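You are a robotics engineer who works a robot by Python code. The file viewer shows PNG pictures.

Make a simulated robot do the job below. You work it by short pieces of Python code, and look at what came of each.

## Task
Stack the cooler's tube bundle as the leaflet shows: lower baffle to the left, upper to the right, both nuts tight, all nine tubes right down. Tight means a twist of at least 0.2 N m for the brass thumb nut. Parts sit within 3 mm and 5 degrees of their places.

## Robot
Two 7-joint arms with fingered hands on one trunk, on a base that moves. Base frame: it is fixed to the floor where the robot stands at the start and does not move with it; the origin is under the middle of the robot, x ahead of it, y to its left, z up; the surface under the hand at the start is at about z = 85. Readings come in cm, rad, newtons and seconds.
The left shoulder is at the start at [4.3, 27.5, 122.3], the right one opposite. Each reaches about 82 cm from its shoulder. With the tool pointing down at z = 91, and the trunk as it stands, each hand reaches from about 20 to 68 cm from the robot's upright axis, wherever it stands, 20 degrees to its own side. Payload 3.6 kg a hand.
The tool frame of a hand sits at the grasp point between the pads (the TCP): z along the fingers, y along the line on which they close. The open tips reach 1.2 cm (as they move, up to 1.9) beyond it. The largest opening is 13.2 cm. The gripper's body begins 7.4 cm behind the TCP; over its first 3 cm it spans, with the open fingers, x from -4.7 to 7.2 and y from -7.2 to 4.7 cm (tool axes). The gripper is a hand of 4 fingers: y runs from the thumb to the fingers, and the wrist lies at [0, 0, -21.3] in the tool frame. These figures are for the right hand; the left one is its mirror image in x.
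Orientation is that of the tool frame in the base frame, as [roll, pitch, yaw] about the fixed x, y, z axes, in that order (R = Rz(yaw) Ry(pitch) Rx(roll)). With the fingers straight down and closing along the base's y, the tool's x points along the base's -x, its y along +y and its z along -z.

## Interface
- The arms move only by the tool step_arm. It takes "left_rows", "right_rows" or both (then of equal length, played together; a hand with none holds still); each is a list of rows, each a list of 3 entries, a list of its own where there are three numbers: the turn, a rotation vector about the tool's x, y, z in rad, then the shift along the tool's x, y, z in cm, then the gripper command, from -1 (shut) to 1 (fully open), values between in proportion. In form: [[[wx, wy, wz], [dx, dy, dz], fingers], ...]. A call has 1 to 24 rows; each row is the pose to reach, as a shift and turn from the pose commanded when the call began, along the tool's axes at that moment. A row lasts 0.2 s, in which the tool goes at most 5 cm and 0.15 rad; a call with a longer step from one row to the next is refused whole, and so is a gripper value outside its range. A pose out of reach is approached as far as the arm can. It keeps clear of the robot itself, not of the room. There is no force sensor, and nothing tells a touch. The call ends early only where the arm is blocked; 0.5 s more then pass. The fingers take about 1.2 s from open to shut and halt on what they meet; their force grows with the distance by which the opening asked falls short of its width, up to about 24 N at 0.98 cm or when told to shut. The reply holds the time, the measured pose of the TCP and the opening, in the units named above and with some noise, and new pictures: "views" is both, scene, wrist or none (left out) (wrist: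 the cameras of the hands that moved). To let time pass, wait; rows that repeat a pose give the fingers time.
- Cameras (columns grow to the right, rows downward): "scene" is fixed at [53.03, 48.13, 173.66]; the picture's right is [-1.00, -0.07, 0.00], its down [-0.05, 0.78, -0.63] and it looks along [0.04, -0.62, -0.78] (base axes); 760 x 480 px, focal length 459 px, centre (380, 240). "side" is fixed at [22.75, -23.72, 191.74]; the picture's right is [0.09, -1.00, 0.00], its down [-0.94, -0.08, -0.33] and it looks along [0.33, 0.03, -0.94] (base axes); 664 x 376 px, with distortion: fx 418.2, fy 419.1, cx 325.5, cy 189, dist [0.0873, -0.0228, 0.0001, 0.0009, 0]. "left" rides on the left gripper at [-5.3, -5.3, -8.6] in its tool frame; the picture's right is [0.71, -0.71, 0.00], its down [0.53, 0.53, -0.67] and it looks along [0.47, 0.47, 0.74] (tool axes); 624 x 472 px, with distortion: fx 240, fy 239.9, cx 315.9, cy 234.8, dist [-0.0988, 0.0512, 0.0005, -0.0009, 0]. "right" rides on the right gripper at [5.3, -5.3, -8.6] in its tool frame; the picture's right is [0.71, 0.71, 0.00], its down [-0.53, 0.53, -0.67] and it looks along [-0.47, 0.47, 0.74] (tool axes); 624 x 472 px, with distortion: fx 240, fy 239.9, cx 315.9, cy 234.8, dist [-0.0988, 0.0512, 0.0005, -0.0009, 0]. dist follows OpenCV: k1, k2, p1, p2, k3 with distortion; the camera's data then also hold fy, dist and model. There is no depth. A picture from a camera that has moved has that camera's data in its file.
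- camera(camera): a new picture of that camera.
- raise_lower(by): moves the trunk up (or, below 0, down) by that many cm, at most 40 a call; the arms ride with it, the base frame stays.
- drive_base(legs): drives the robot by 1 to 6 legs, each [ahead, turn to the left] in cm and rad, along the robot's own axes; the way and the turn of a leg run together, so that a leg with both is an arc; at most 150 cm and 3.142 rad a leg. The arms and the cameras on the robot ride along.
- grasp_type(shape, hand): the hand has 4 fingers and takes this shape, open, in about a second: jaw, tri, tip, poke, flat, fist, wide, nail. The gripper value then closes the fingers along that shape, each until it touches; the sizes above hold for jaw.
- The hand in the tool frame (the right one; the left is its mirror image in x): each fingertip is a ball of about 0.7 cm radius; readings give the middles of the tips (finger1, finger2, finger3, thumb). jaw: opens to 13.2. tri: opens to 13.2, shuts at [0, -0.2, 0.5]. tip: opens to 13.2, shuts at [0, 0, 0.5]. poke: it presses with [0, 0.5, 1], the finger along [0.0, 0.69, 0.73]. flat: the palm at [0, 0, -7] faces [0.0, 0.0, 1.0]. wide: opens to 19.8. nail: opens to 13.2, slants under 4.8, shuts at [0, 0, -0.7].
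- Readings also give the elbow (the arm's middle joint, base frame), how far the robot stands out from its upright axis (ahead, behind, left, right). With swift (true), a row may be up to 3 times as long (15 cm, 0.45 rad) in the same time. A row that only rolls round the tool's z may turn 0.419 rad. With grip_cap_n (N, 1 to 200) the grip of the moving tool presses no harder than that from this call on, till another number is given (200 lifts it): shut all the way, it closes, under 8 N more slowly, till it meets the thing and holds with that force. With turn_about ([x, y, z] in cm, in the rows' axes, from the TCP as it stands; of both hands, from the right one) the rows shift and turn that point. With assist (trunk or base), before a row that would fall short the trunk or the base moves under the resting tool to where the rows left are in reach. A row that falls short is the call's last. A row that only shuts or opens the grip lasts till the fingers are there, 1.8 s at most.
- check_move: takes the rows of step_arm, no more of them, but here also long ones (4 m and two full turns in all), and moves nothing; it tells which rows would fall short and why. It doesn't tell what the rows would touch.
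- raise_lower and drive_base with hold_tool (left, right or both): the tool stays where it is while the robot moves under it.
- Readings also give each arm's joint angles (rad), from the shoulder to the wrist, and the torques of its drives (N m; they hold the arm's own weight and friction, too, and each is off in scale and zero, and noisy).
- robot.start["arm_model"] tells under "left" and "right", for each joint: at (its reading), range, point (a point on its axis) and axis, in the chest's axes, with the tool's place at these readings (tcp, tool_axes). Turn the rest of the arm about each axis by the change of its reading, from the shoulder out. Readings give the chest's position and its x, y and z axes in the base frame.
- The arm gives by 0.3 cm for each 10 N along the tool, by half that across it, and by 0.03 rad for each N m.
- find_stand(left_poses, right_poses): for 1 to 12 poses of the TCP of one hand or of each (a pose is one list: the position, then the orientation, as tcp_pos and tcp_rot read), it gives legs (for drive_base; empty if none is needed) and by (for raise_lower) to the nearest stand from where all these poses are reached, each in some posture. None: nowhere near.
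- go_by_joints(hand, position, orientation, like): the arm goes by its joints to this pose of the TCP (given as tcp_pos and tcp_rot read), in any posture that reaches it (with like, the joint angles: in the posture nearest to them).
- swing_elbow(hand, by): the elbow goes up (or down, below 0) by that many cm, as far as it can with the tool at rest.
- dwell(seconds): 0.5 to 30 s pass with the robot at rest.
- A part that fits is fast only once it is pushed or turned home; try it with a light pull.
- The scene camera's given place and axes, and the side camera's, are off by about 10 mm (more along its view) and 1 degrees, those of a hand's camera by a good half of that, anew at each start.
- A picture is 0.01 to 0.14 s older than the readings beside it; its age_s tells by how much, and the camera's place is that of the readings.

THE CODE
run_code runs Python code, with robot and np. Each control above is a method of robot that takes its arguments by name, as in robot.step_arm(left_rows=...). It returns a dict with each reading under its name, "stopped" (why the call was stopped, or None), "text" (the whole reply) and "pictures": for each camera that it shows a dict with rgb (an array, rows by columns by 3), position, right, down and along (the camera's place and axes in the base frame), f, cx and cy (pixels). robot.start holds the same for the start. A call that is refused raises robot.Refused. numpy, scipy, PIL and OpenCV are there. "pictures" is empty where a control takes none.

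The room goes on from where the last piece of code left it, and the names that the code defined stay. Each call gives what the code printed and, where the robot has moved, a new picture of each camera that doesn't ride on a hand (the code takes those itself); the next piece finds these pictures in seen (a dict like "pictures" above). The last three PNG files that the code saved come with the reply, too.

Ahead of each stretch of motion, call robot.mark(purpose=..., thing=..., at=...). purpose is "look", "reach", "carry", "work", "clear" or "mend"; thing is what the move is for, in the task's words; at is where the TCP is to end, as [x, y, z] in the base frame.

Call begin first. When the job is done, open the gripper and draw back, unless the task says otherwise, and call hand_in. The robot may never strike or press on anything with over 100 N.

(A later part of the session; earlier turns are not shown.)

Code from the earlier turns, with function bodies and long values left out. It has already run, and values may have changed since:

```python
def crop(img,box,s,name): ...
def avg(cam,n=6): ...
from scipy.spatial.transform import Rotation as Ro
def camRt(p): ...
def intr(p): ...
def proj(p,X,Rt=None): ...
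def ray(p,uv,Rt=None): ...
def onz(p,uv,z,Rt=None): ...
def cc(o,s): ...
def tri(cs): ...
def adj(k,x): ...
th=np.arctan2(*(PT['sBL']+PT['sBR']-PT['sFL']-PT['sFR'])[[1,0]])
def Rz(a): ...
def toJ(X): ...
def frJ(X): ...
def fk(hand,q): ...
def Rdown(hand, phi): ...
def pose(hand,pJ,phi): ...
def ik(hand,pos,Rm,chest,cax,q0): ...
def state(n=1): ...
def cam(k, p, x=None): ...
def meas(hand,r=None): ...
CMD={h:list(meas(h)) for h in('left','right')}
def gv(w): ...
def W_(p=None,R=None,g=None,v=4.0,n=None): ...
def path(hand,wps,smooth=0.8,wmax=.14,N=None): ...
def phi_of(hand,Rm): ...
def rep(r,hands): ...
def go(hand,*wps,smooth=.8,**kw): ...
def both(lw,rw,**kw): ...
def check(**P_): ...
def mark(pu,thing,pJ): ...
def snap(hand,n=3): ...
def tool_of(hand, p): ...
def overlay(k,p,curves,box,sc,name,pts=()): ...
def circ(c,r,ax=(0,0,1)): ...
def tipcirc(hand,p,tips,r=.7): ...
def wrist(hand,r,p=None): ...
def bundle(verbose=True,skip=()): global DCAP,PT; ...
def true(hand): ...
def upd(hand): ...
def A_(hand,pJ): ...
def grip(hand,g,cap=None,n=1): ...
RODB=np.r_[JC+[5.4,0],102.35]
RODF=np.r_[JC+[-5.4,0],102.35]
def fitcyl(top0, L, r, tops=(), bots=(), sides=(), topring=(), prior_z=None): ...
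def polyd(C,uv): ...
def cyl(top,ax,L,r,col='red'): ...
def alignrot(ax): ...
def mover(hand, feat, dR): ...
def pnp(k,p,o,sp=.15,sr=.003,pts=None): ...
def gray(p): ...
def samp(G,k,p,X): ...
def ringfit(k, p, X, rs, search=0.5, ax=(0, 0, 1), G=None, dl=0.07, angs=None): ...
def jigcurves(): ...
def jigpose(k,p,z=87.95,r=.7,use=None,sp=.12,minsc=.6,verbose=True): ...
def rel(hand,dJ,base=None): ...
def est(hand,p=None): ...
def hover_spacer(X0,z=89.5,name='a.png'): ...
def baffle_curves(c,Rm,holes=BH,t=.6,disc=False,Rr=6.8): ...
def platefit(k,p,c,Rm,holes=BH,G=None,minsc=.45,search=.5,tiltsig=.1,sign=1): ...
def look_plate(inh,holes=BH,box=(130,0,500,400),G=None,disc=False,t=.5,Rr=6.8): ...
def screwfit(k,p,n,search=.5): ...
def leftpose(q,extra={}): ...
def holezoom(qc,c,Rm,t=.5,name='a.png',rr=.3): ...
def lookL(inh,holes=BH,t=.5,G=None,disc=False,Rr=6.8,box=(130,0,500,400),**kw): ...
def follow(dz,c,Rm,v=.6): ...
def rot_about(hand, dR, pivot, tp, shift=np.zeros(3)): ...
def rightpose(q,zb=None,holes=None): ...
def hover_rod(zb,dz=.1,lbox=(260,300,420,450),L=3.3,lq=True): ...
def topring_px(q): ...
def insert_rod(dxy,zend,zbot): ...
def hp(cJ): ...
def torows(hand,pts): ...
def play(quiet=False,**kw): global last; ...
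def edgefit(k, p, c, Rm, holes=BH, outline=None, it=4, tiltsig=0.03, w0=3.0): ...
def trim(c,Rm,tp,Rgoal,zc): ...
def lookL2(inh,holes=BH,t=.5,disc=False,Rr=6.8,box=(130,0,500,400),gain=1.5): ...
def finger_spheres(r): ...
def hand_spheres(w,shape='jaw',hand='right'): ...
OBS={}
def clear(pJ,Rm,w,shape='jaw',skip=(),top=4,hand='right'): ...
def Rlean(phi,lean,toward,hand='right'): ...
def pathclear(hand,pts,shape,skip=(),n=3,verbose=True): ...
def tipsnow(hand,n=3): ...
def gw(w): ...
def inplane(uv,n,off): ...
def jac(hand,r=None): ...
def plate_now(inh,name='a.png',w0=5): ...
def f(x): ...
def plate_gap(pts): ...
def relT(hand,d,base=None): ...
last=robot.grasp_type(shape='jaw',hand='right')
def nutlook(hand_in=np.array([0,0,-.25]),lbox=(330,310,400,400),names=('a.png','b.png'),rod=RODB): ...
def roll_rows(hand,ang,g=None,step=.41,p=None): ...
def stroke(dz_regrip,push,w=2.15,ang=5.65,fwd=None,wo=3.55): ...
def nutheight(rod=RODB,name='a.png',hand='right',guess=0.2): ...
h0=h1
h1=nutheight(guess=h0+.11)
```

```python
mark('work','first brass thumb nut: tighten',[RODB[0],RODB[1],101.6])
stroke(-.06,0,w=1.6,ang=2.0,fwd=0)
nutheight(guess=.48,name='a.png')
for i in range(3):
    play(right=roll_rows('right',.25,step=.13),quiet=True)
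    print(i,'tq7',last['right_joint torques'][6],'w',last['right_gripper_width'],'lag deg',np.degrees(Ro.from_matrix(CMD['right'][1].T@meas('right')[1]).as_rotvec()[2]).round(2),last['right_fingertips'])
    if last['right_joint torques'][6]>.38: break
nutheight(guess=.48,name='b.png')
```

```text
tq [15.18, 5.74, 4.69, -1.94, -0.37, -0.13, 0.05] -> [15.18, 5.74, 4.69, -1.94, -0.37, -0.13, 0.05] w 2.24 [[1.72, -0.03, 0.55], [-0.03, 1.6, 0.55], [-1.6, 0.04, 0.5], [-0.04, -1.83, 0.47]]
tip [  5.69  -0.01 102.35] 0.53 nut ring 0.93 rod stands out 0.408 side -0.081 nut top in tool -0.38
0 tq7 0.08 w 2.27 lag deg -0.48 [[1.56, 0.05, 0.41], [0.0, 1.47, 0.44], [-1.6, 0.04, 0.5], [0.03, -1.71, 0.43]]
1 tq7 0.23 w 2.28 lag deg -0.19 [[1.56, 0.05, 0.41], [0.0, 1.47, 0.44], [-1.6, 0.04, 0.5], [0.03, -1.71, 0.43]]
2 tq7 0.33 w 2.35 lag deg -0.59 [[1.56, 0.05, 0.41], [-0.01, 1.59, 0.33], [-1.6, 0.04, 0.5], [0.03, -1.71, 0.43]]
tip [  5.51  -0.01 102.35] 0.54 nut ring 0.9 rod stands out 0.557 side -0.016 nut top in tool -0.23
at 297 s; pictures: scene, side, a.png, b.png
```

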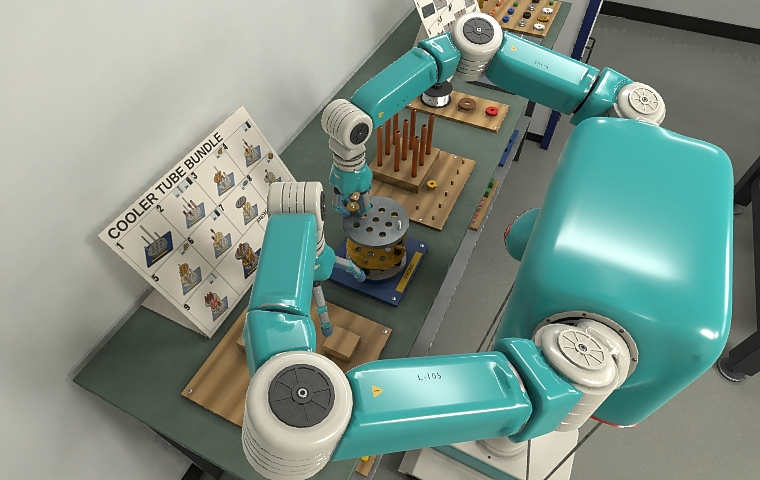

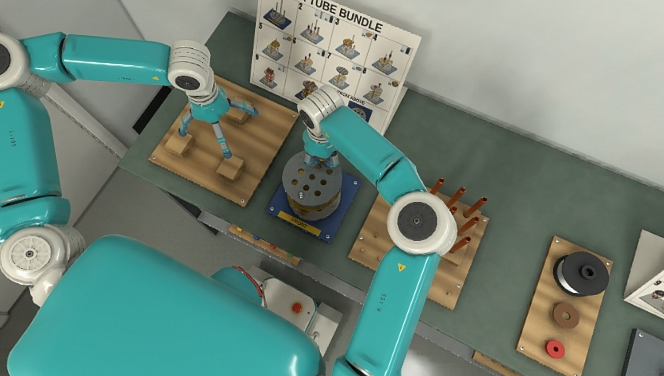

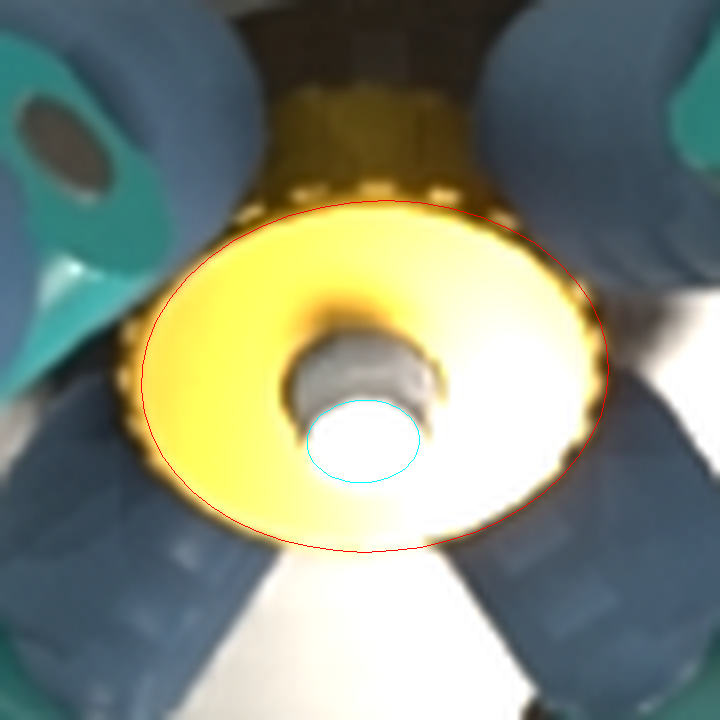

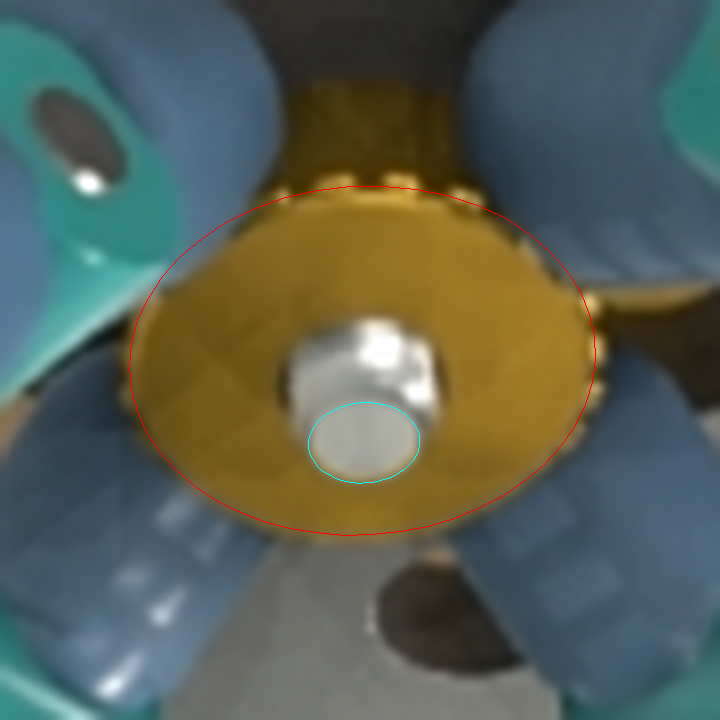

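```python
play(right=roll_rows('right',.2,step=.1),quiet=True)
print('tq7',last['right_joint torques'],'w',last['right_gripper_width'],'lag deg',np.degrees(Ro.from_matrix(CMD['right'][1].T@meas('right')[1]).as_rotvec()[2]).round(2),last['right_fingertips'],last['right_joint angles'],phi_of('right',CMD['right'][1]))
nutheight(guess=.5,name='b.png')
OBS['nutB']=('cyl',RODB[0],RODB[1],1.4,100.2,101.9)
N1=np.array([-2.72,-27.65,87.67]); OBS['nut1']=('cyl',N1[0],N1[1],1.4,86,87.7)
res=[]
for shape in('jaw','tip'):
  for phi in range(60,300,5):
    for lean in(0,4,8,12,16,20):
      for tw in ((180,) if lean==0 else (150,165,180,195,210)):
        Rm=Rlean(phi,lean,tw); z_=(Rz(th).T@Rm)[:,2]
        G=np.array([N1[0],N1[1],87.1])-.45*z_
        c=clear(G,Rm,3.3,shape,skip=('nut1','tray','table'),top=3); res.append((c[0][0],shape,phi,lean,tw,c))
for shape in('jaw','tip'):
  for lean in(0,4,8,12,16,20):
    print(max([r_ for r_ in res if r_[1]==shape and r_[3]==lean]))
```

```text
tq7 [15.73, 6.97, 3.94, -3.31, -0.52, -0.21, 0.21] w 2.37 lag deg -0.48 [[1.57, 0.05, 0.38], [0.03, 1.46, 0.4], [-1.67, 0.07, 0.5], [0.11, -1.81, 0.52]] [1.831, 0.417, -1.618, 1.285, -1.21, 1.346, 1.733] -78.56058576017875
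tip [  5.59  -0.   102.35] 0.49 nut ring 0.89 rod stands out 0.563 side -0.005 nut top in tool -0.26
(-1.01, 'jaw', 270, 0, 180, [(-1.01, 'block', 'f-x'), (-0.16, 't00', 'palm'), (0.2, 't01', 'f-y')])
(-0.83, 'jaw', 270, 4, 180, [(-0.83, 'block', 'f-x'), (0.39, 't00', 'palm'), (0.47, 't01', 'f-y')])
(-0.68, 'jaw', 270, 8, 180, [(-0.68, 'block', 'f-x'), (0.76, 't01', 'f-y'), (0.96, 't00', 'palm')])
(-0.56, 'jaw', 270, 12, 180, [(-0.56, 'block', 'f-x'), (1.08, 't01', 'f-y'), (1.21, 'peg3', 'f+x')])
(-0.42, 'jaw', 270, 16, 180, [(-0.42, 'block', 'f-x'), (0.99, 'peg3', 'f+x'), (1.41, 't01', 'f-y')])
(-0.28, 'jaw', 270, 20, 180, [(-0.28, 'block', 'f-x'), (0.77, 'peg3', 'f+x'), (1.42, 'peg2', 'f+y')])
(-0.33, 'tip', 255, 0, 180, [(-0.33, 'block', 'f-y'), (-0.21, 't00', 'palm'), (0.94, 't01', 'f-y')])
(-0.19, 'tip', 255, 4, 195, [(-0.19, 'block', 'f-y'), (0.34, 't00', 'palm'), (1.23, 't01', 'f-y')])
(-0.01, 'tip', 250, 8, 195, [(-0.01, 'block', 'f-x'), (0.07, 't00', 'f-x'), (1.9, 't01', 'f-y')])
(0.49, 'tip', 205, 12, 150, [(0.49, 'block', 'f-x'), (0.49, 't00', 'f-x'), (0.52, 't11', 'f-x')])
(0.78, 'tip', 210, 16, 180, [(0.78, 't00', 'f-x'), (0.98, 't11', 'f-x'), (1.05, 'block', 'f-x')])
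(0.86, 'tip', 210, 20, 180, [(0.86, 't00', 'f-x'), (0.97, 't01', 'f-x'), (1.12, 'block', 'f+y')])
at 297 s; pictures: scene, side, b.png
```

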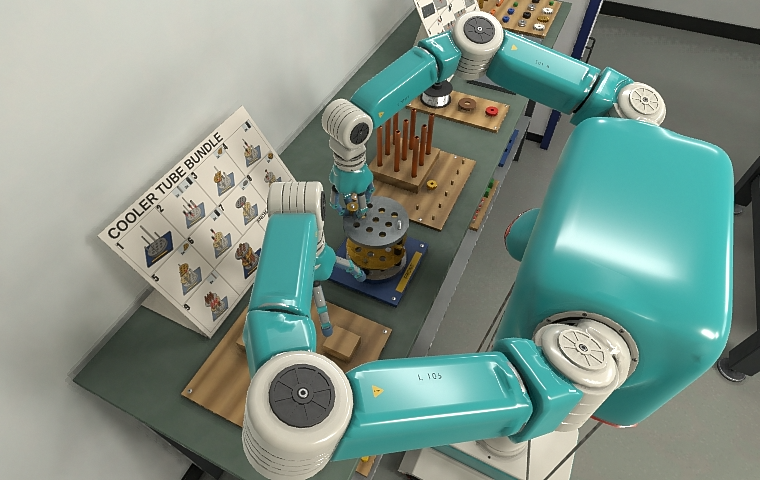

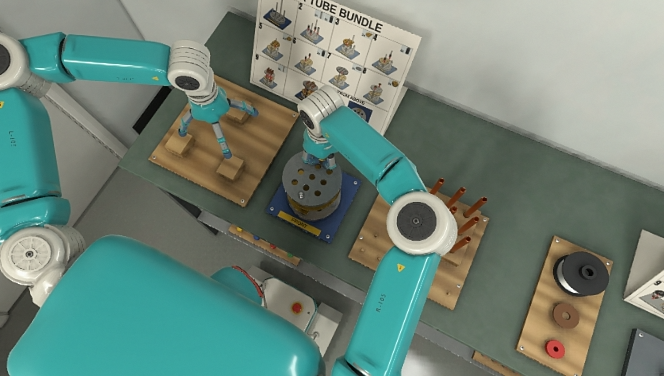

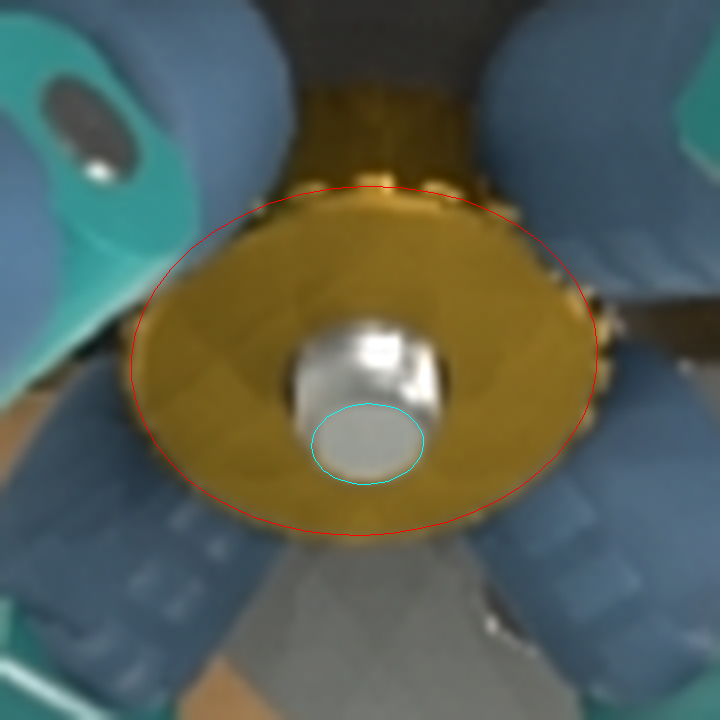

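```python
def knurl(rod=RODB,zt=101.8,hand='right'):
    # angle (jig frame) of the knurl's ridges, from the side of the head that faces the hand camera
    q,m,Rt=est(hand,snap(hand,4)); tip,s1=ringfit(hand,q,frJ(rod),[(.3,-1)],search=.35,dl=.05)
    ph=np.radians(phi_of(hand,Rt)); an=ph+np.radians(np.linspace(-24,24,97)); G=gray(q)
    out=[]
    for r,z in((1.34,0),(1.36,-.03),(1.38,-.08)):
        X=tip+(np.c_[r*np.cos(an),r*np.sin(an),0*an+zt+z-102.35])@Rz(th).T; out.append(samp(G,hand,q,X))
    s=np.mean(out,0); s=s-np.polyval(np.polyfit(an-ph,s,2),an-ph); w=np.hanning(len(an))
    return an,s*w,q
def knphase(an,s,N=24): z=(s*np.exp(1j*N*an)).sum(); return round(float(np.degrees(np.angle(z))/N),1),round(float(abs(z)),1)
an,s,_=knurl(); print([(N,knphase(an,s,N)[1]) for N in(18,20,22,24,26,28,30,32)]); print('phase',knphase(an,s))
play(right=[(CMD['right'][0],CMD['right'][1],-1.0)],quiet=True); print('shut',last['right_joint torques'][6],last['right_gripper_width'],last['right_fingertips'])
for i in range(3):
    play(right=roll_rows('right',.13,step=.13),quiet=True)
    an,s,q=knurl(); print(i,'tq7',last['right_joint torques'][6],'w',last['right_gripper_width'],'phase',knphase(an,s),last['right_fingertips'])
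    if last['right_joint torques'][6]>.42: break
nutheight(guess=.5,name='b.png')
```

```text
[(18, 325.4), (20, 359.2), (22, 379.0), (24, 380.1), (26, 360.1), (28, 319.6), (30, 263.3), (32, 199.0)]
phase (-4.7, 380.1)
shut 0.17 2.38 [[1.57, 0.05, 0.38], [-0.04, 1.41, 0.46], [-1.67, 0.07, 0.5], [-0.01, -1.82, 0.34]]
0 tq7 0.26 w 2.4 phase (-4.7, 233.5) [[1.57, 0.05, 0.38], [-0.04, 1.41, 0.46], [-1.67, 0.07, 0.5], [-0.01, -1.82, 0.34]]
1 tq7 0.25 w 2.41 phase (-5.6, 177.4) [[1.57, 0.05, 0.38], [-0.03, 1.46, 0.41], [-1.53, -0.05, 0.46], [0.08, -1.73, 0.45]]
2 tq7 0.36 w 2.4 phase (-5.1, 347.5) [[1.57, 0.05, 0.38], [0.08, 1.57, 0.39], [-1.72, -0.06, 0.37], [0.08, -1.73, 0.45]]
tip [  5.56   0.06 102.35] 0.47 nut ring 0.88 rod stands out 0.542 side -0.010 nut top in tool -0.28
at 300 s; pictures: scene, side, b.png
```

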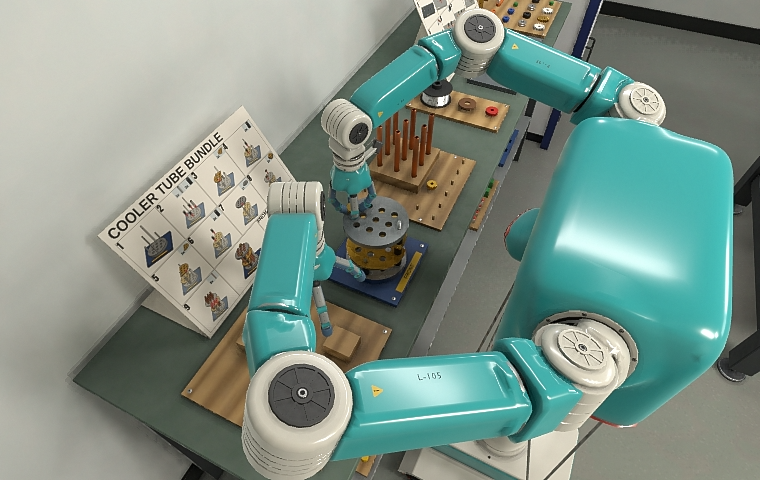

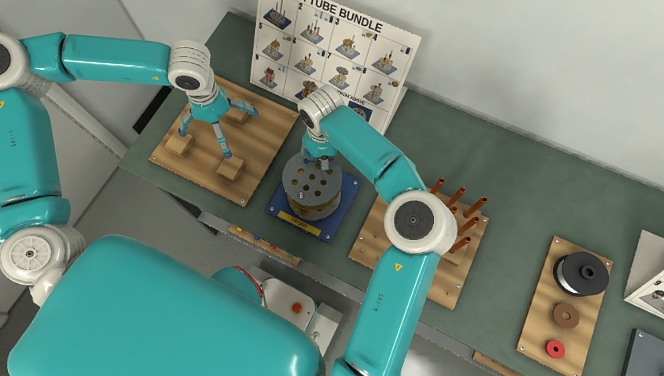

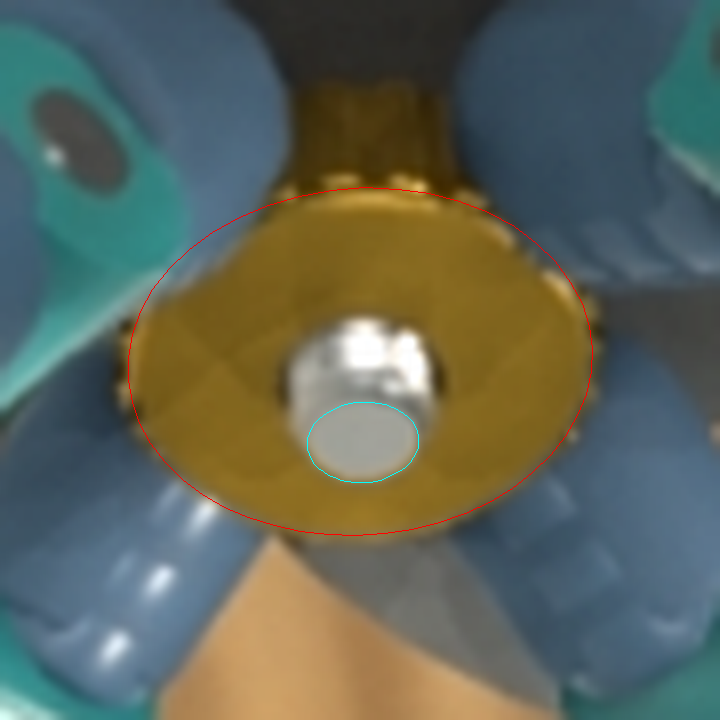

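```python
for phi in(-100,-95,-90,-85,-80):
    e=np.array([np.cos(np.radians(phi+90)),np.sin(np.radians(phi+90)),0])
    G=N1-1.93*e+[0,0,-.2]
    print(phi,G,clear(G,Rdown('right',phi),5.3,'jaw',skip=('tray',),top=5))
G1n=N1-1.93*np.array([1,0,0])+[0,0,-.2]
wps=[W_(g=gv(3.8),n=2),W_(rel('right',[0,0,4]),v=2.5),W_(A_('right',[-3,-16,106.5]),Rdown('right',-94),gv(5.3)),W_(A_('right',[G1n[0]-1,G1n[1],104]),Rdown('right',-90)),W_(A_('right',[G1n[0],G1n[1],90.2]),v=3.5)]
P_=path('right',wps); print(len(P_),pathclear('right',P_,'jaw',skip=('nutB','rodB'))); check(right=P_)
```

```text
-100 [ -4.62 -27.31  87.47] [(-0.19, 'block', 'f-x'), (0.23, 'nut1', 'f-y'), (0.73, 'peg1', 'f+y'), (0.88, 'peg3', 'f+x'), (1.2, 'table', 'f+x')]
-95 [ -4.64 -27.48  87.47] [(0.03, 'block', 'f-x'), (0.23, 'nut1', 'f-x'), (0.45, 'peg3', 'f+x'), (1.01, 'peg1', 'f+y'), (1.06, 'peg2', 'f+y')]
-90 [ -4.65 -27.65  87.47] [(0.08, 'peg3', 'f+x'), (0.23, 'nut1', 'f-x'), (0.28, 'block', 'f-x'), (0.64, 'peg2', 'f+y'), (1.2, 'table', 'f+x')]
-85 [ -4.64 -27.82  87.47] [(-0.17, 'peg3', 'f+x'), (0.03, 'block', 'f-y'), (0.22, 'peg2', 'f+y'), (0.23, 'nut1', 'f-y'), (1.2, 'table', 'f+x')]
-80 [ -4.62 -27.99  87.47] [(-0.21, 'peg3', 'f+x'), (-0.2, 'peg2', 'f+y'), (-0.19, 'block', 'f-y'), (0.23, 'nut1', 'f-x'), (1.2, 'table', 'f+x')]
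[(0.13, 'stack', 'f+x'), (0.13, 'stack', 'f+x'), (0.38, 'stack', 'f+x'), (1.54, 'stack', 'f+x'), (3.28, 'stack', 'f+x'), (4.24, 'stack', 'f+x'), (4.5, 'stack', 'f+y'), (4.76, 'stack', 'f+y'), (6.4, 'stack', 'f-x'), (5.96, 't00', 'f-y'), (4.24, 't00', 'f-y'), (4.05, 't00', 'f-y'), (3.32, 't01', 'f-y'), (2.24, 't01', 'f-y'), (1.99, 't01', 'f-y'), (1.78, 't01', 'f-y'), (1.3, 'block', 'f-x')]
17 (0.13, 'stack', 'f+x')
every row is in reach
right fingertips at the last pose, as now bent (base frame): [[40.7, -40.8, 89.9], [41.5, -38.9, 89.9], [43.7, -39.6, 89.9], [42.8, -41.8, 89.9]]
at 300 s; pictures: scene, side
```

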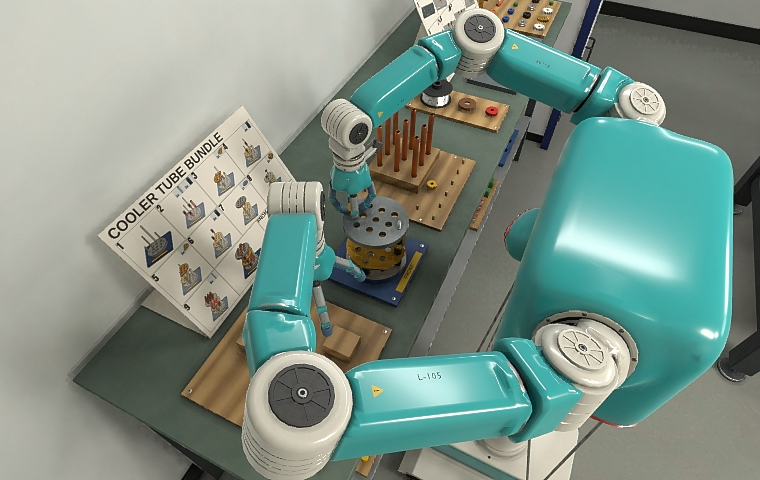

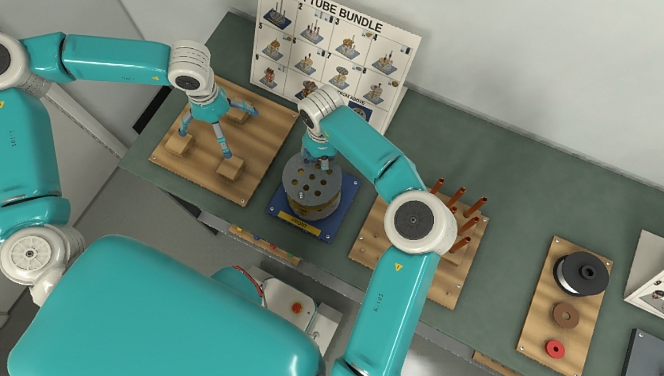

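```python
e=np.array([np.cos(np.radians(-2)),np.sin(np.radians(-2)),0]); G1n=N1-1.93*e+[0,0,-.2]; Rn1=Rdown('right',-92)
mark('clear','first brass thumb nut',[RODB[0],RODB[1],105.5])
play(right=[(CMD['right'][0],CMD['right'][1],gv(3.8))],quiet=True)
mark('reach','second brass thumb nut',G1n)
wps=[W_(rel('right',[0,0,4]),v=2.5),W_(A_('right',[-3,-16,106.5]),Rdown('right',-95),gv(5.15)),W_(A_('right',[G1n[0]-1,G1n[1],104]),Rn1),W_(A_('right',[G1n[0],G1n[1],89.9]),v=3.5)]
go('right',*wps)
print(last['right_fingertips'])
q,m,Rt=est('right',snap('right',5)); X,s_=ringfit('right',q,frJ(N1),[(.42,1),(1.36,-1)],search=.6); print('nut',toJ(X),s_,'hand',toJ(m))
pegs=[(circ(frJ([-7.55,v,87.6]),.32),'lime') for v in(-26.9,-31.5)]
overlay('right',q,tipcirc('right',q,last['right_fingertips'])+cyl(X,[0,0,1],.95,1.38)+[(circ(X,.42),'red')]+pegs+[(frJ(np.array([-.35,-40,89.2])+np.linspace(0,1,20)[:,None]*np.array([0,15.92,0])),'lime')],(180,80,460,340),4.5,'a.png')
Lq=leftpose(est('left',snap('left',6))[0]); L2=dict(Lq); L2['rgb']=np.clip(Lq['rgb']*1.3,0,255).astype(np.uint8)
crop(L2['rgb'],(250,290,390,380),8,'b.png')
```

```text
right t 305.1 J [ -4.65 -27.4   90.02] phi -92.1 err [-0.09  0.18  0.04] [ 0.06 -0.02 -0.06] w 5.12 q [1.552, 1.218, -1.843, 2.089, -1.618, 1.044, 1.97] elb [-17. -49. 126.]
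[[3.19, -0.07, 0.53], [0.01, 3.17, 0.43], [-3.23, -0.03, 0.55], [0.04, -3.37, 0.5]]
nut [ -2.67 -27.65  87.67] 0.7885405004676602 hand [ -4.71 -27.5   89.93]
sFL 0.98 sBL 1.01 sFR 0.33 sBR 0.39 pnp shift [ 0.01 -0.04 -0.01] rot [-0.01 -0.    0.  ] rms 0.041999999999999996
at 305 s; pictures: scene, side, a.png, b.png
```

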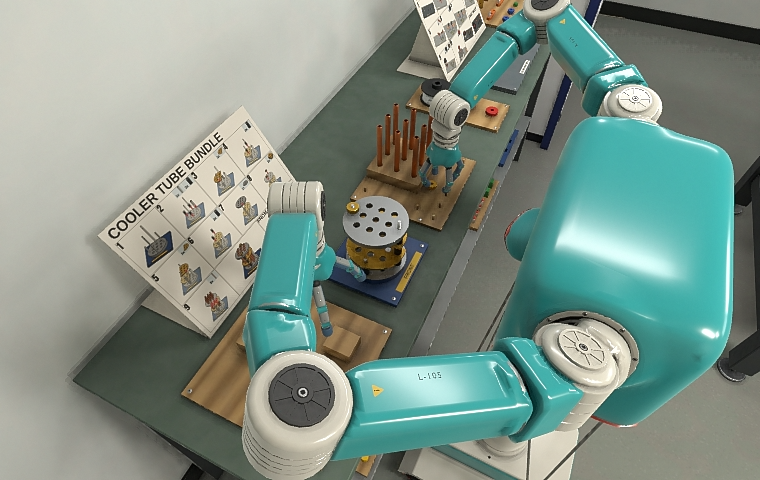

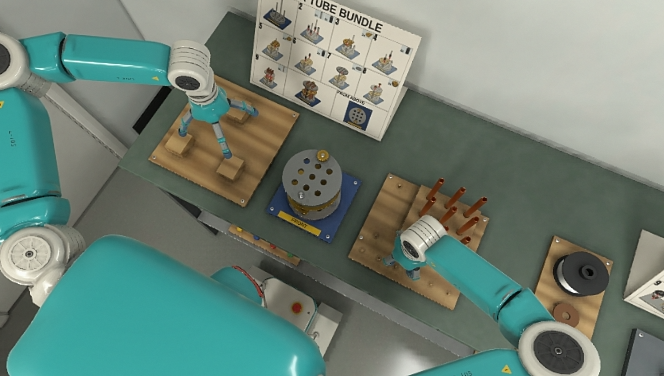

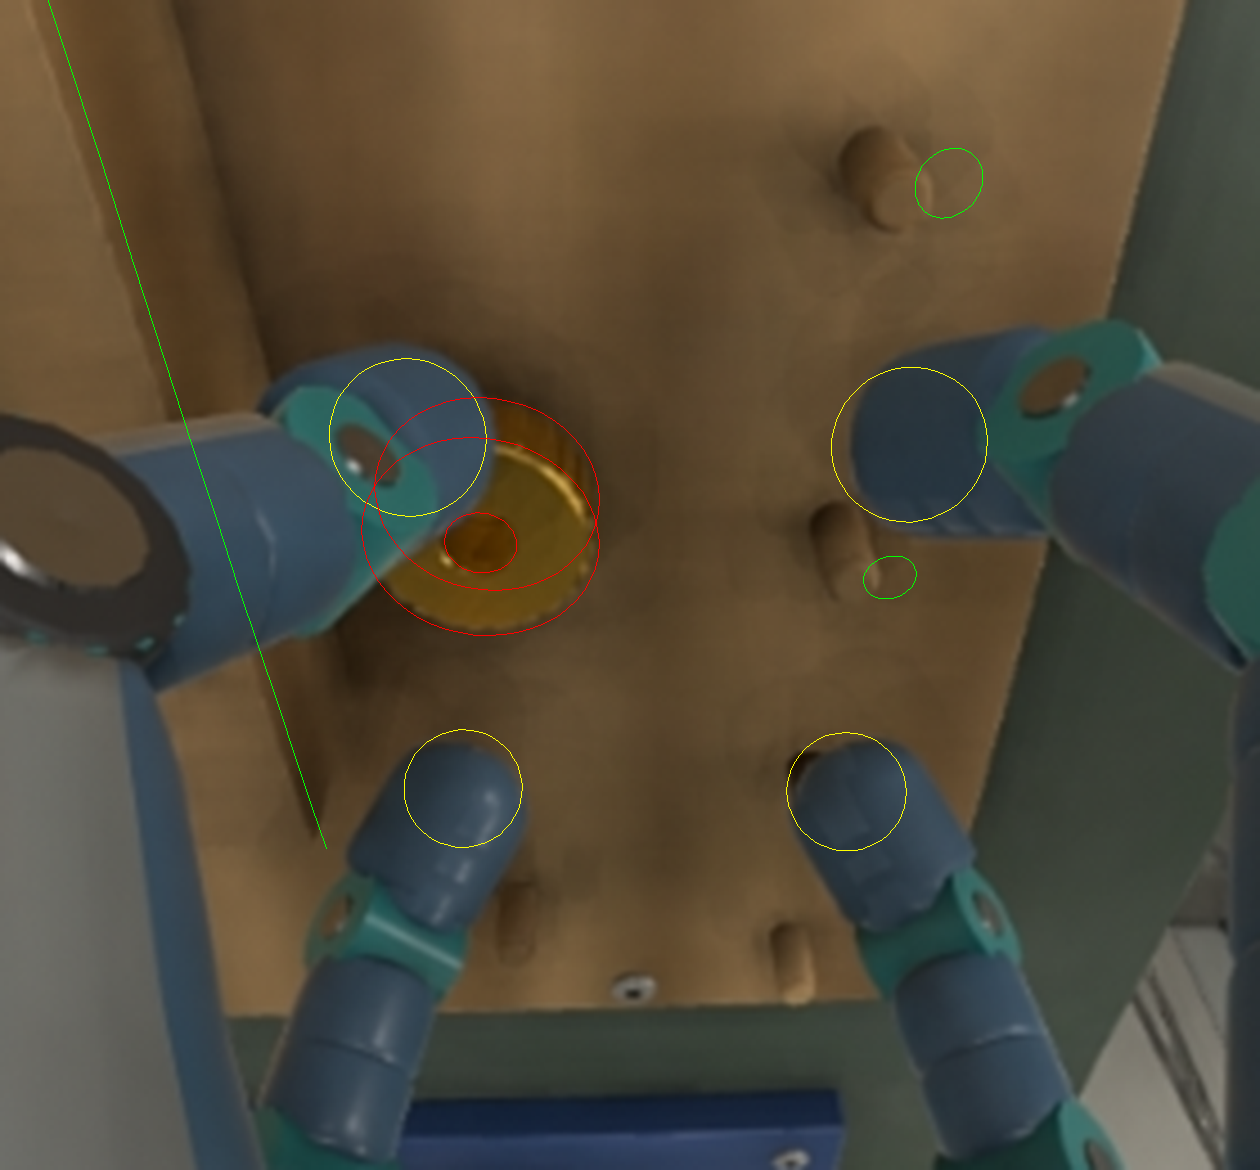

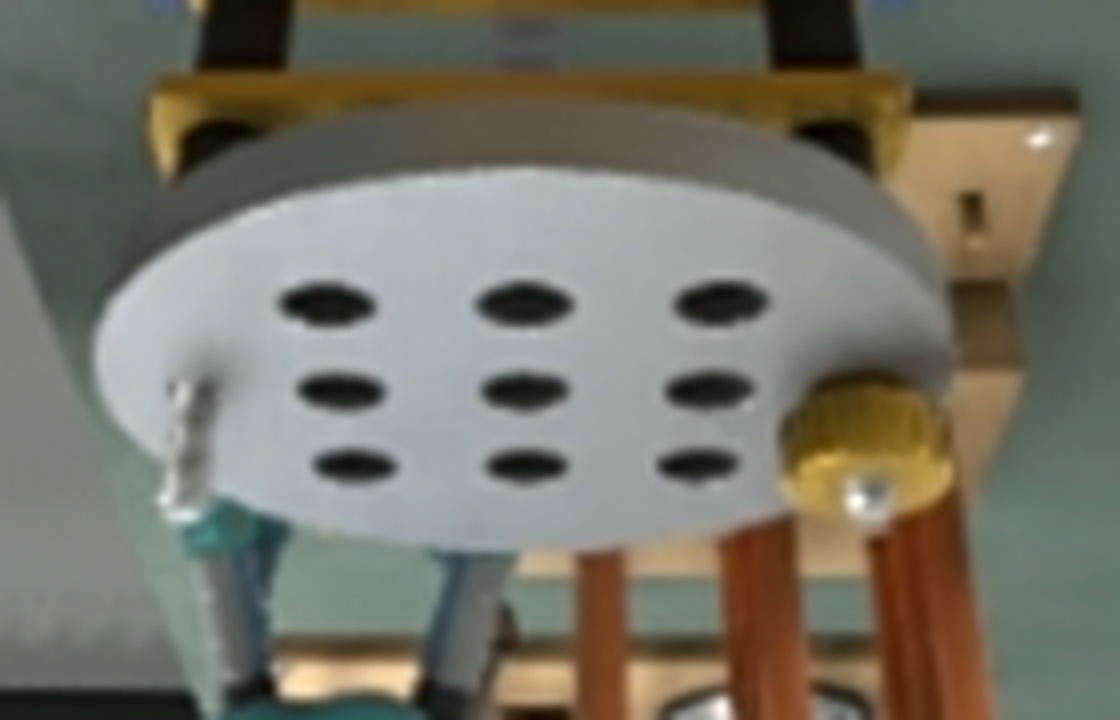

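```python
d=toJ(X)-1.93*e+[0,0,-.2]-toJ(m); print(d)
go('right',W_(rel('right',d),v=.9),smooth=.4)
q,m,Rt=est('right',snap('right',3)); X,s_=ringfit('right',q,X,[(.42,1)],search=.4); print('nut',toJ(X),s_,'hand',toJ(m),'tool',Rt.T@(X-m),last['right_fingertips'])
overlay('right',q,tipcirc('right',q,last['right_fingertips'])+cyl(X,[0,0,1],.95,1.38)+[(circ(X,.42),'red')],(200,120,440,320),4.5,'a.png')
off=Rt.T@(X-m)
if abs(off[0]-off[1])<.25:
    go('right',W_(g=gv(4.3),n=1),W_(g=gv(3.6),n=2),smooth=.3)
    q,m,Rt=est('right',snap('right',3)); X,s_=ringfit('right',q,X,[(.42,1)],search=.6); print('nut',toJ(X),s_,'hand',toJ(m),'tool',Rt.T@(X-m),last['right_fingertips'])
    overlay('right',q,tipcirc('right',q,last['right_fingertips'])+cyl(X,[0,0,1],.95,1.38)+[(circ(X,.42),'red')],(200,120,440,320),4.5,'b.png')
```

```text
[ 0.11 -0.08 -2.46]
right t 306.3 J [ -4.4  -27.72  87.59] phi -92.1 err [ 0.06 -0.05  0.07] [-0.03 -0.1  -0.06] w 5.12 q [1.499, 1.183, -1.855, 2.051, -1.667, 1.007, 1.979] elb [-17. -49. 124.]
nut [ -2.7  -27.7   87.67] 0.8071287521480471 hand [ -4.49 -27.68  87.49] tool [-1.3  -1.23 -0.18] [[3.19, -0.07, 0.53], [0.01, 3.17, 0.43], [-3.23, -0.03, 0.55], [0.04, -3.37, 0.5]]
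right t 308.0 J [ -4.4  -27.73  87.62] phi -92.1 err [ 0.05 -0.07  0.1 ] [-0.03 -0.1  -0.06] w 3.85 q [1.499, 1.185, -1.855, 2.053, -1.667, 1.009, 1.979] elb [-17. -49. 125.]
nut [ -2.98 -27.82  87.67] 0.7463539178132509 hand [ -4.5  -27.69  87.51] tool [-1.02 -1.13 -0.16] [[1.84, 0.02, 0.39], [-0.01, 1.91, 0.27], [-2.34, 0.03, 0.36], [-0.02, -2.47, 0.43]]
at 308 s; pictures: scene, side, a.png, b.png
```

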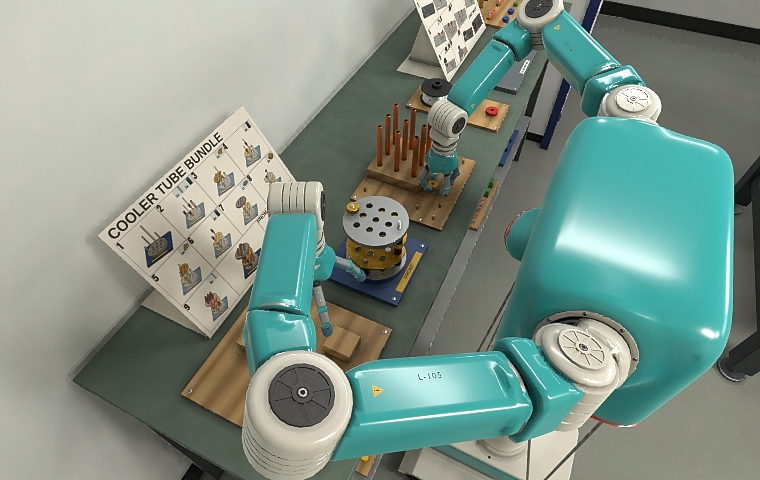

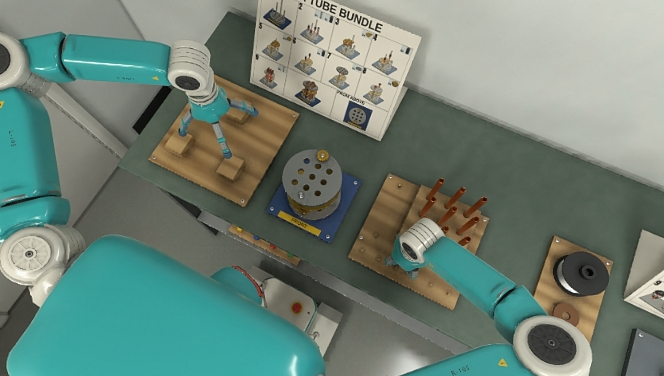

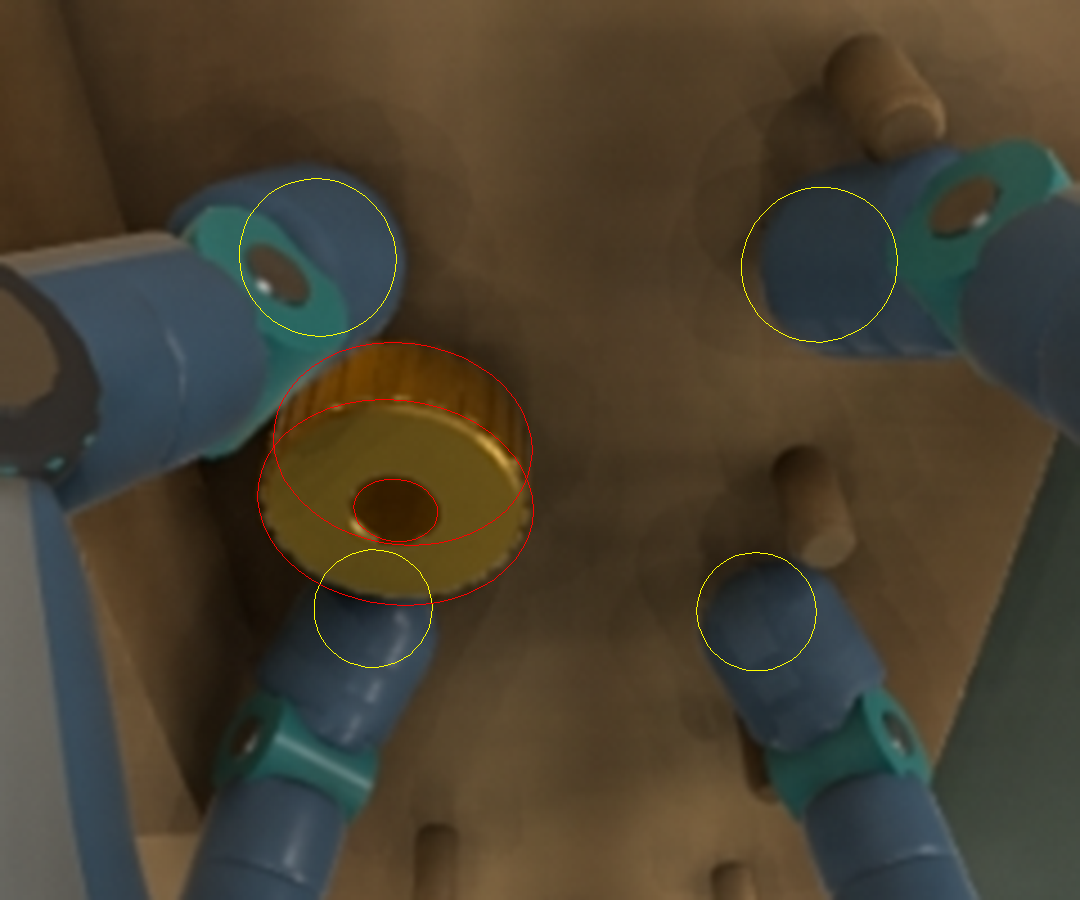

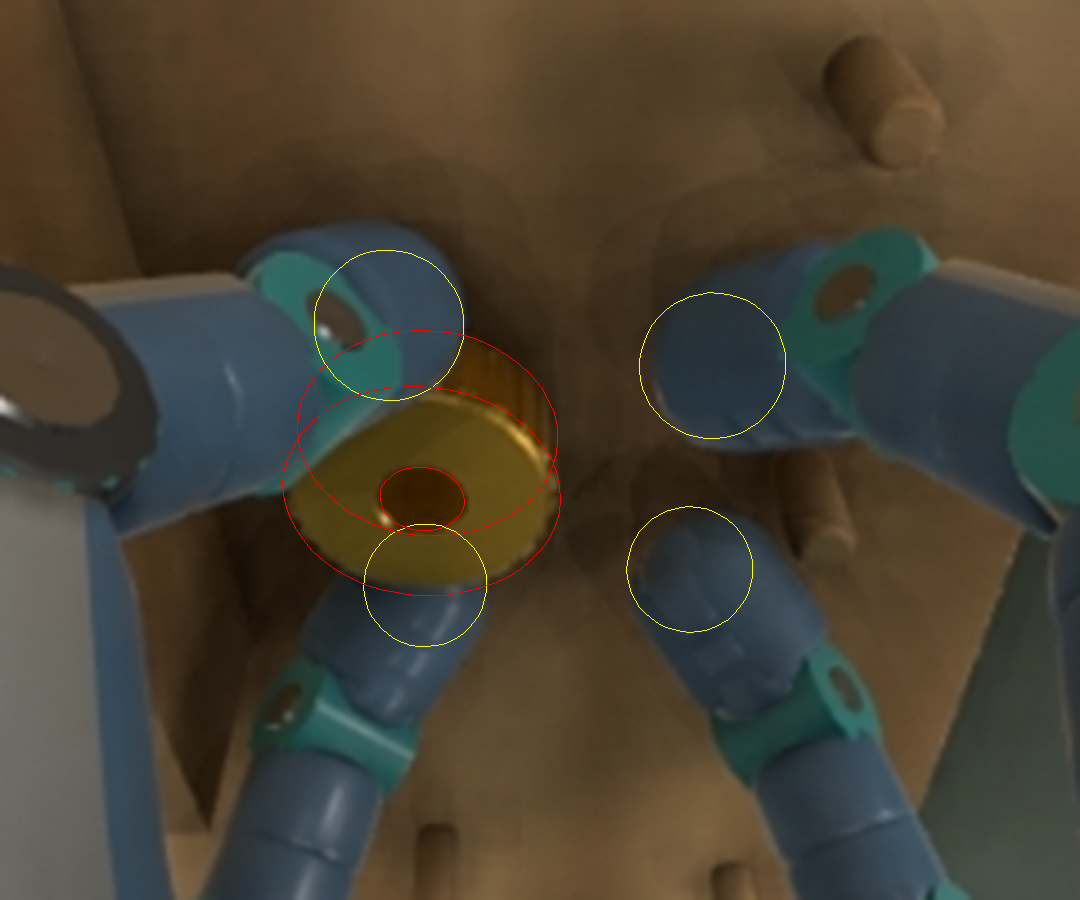

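```python
mark('carry','second brass thumb nut to the front rod',[RODF[0],RODF[1]-1.5,102.2])
nin=Rt.T@(X-m)
go('right',W_(rel('right',[-.1,0,1.8]),v=.9),smooth=.4)
q,m,Rt=est('right',snap('right',3)); X,s_=ringfit('right',q,m+Rt@nin,[(.42,1)],search=.4); nin2=Rt.T@(X-m); print('tool',nin2,s_,last['right_fingertips'])
overlay('right',q,cyl(X,[0,0,1],.95,1.38)+[(circ(X,.42),'red')],(200,120,440,320),4.5,'c.png')
OBS.pop('nut1',None)
if s_>.6 and np.linalg.norm(nin2-nin)<.2:
    Rf=Rdown('right',0); H=np.array([RODF[0],RODF[1],104.45])-Rz(th).T@Rf@nin2
    wps=[W_(A_('right',[-5.5,-27.2,95]),Rdown('right',-88),v=3),W_(A_('right',[-6.5,-22,105]),Rdown('right',-70),v=3.5),W_(A_('right',[H[0],H[1]-1,105.6]),Rf,v=3.2),W_(A_('right',H+[0,0,.7]),v=1.5),W_(A_('right',H),v=.8)]
    P_=path('right',wps); pc=pathclear('right',P_,'jaw'); print(len(P_),pc)
    if pc[0]>.3:
        play(right=P_); qc,Lq,X=nutlook(nin2,rod=RODF)
```

```text
right t 309.1 J [ -4.6  -27.63  89.37] phi -92.1 err [-0.04  0.04  0.05] [-0.03 -0.1  -0.06] w 3.74 q [1.531, 1.213, -1.836, 2.079, -1.632, 1.04, 1.967] elb [-18. -49. 126.]
tool [-1.   -1.15 -0.16] 0.8057966149039218 [[1.84, 0.02, 0.39], [-0.01, 1.91, 0.27], [-2.34, 0.03, 0.36], [-0.01, -2.45, 0.49]]
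[(1.25, 'peg2', 'f+y'), (1.98, 't00', 'palm'), (2.28, 't00', 'palm'), (2.78, 't00', 'f-y'), (2.86, 't00', 'f-y'), (4.19, 't00', 'f-y'), (5.96, 't00', 'f-y'), (7.69, 't00', 'f-y'), (8.26, 'stack', 'f-x'), (6.99, 'stack', 'f-x'), (5.77, 'stack', 'f-x'), (4.69, 'stack', 'f-y'), (4.03, 'stack', 'f-y'), (3.7, 'rodF', 'f-x'), (2.64, 'rodF', 'f-x'), (1.89, 'rodF', 'f-y'), (1.36, 'rodF', 'f-y'), (1.17, 'rodF', 'f-y')]
18 (1.17, 'rodF', 'f-y')
right t 313.2 J [ -5.3   -1.55 104.31] phi -0.0 err [ 0.01 -0.01 -0.06] [-0.27  0.11 -0.05] w 3.67 q [1.861, 0.592, -1.494, 1.799, -1.269, 1.363, 0.744] elb [ -9. -30. 131.]
['wFL', 'pFR', ((0, 0), 100.28), ((0, 1), 100.28), ((0, 2), 100.28), ((1, 0), 100.28), ((1, 1), 100.28), ((1, 2), 100.28)]
pnp shift [-0.02 -0.02 -0.03] rot [ 0.09  0.1  -0.11] rms 1.022
tcp [ -5.41  -1.56 104.26] nut top [ -5.27  -0.07 104.42] 0.98 tool [-0.96 -1.15 -0.16] tq [12.94, 5.04, 5.0, -1.64, -0.05, -0.05, 0.03]
sFL 0.92 sBL 1.05 sFR 0.33 sBR 0.34 pnp shift [ 0.01 -0.04 -0.02] rot [-0.01 -0.    0.  ] rms 0.0525
at 313 s; pictures: scene, side, c.png, a.png, b.png
```

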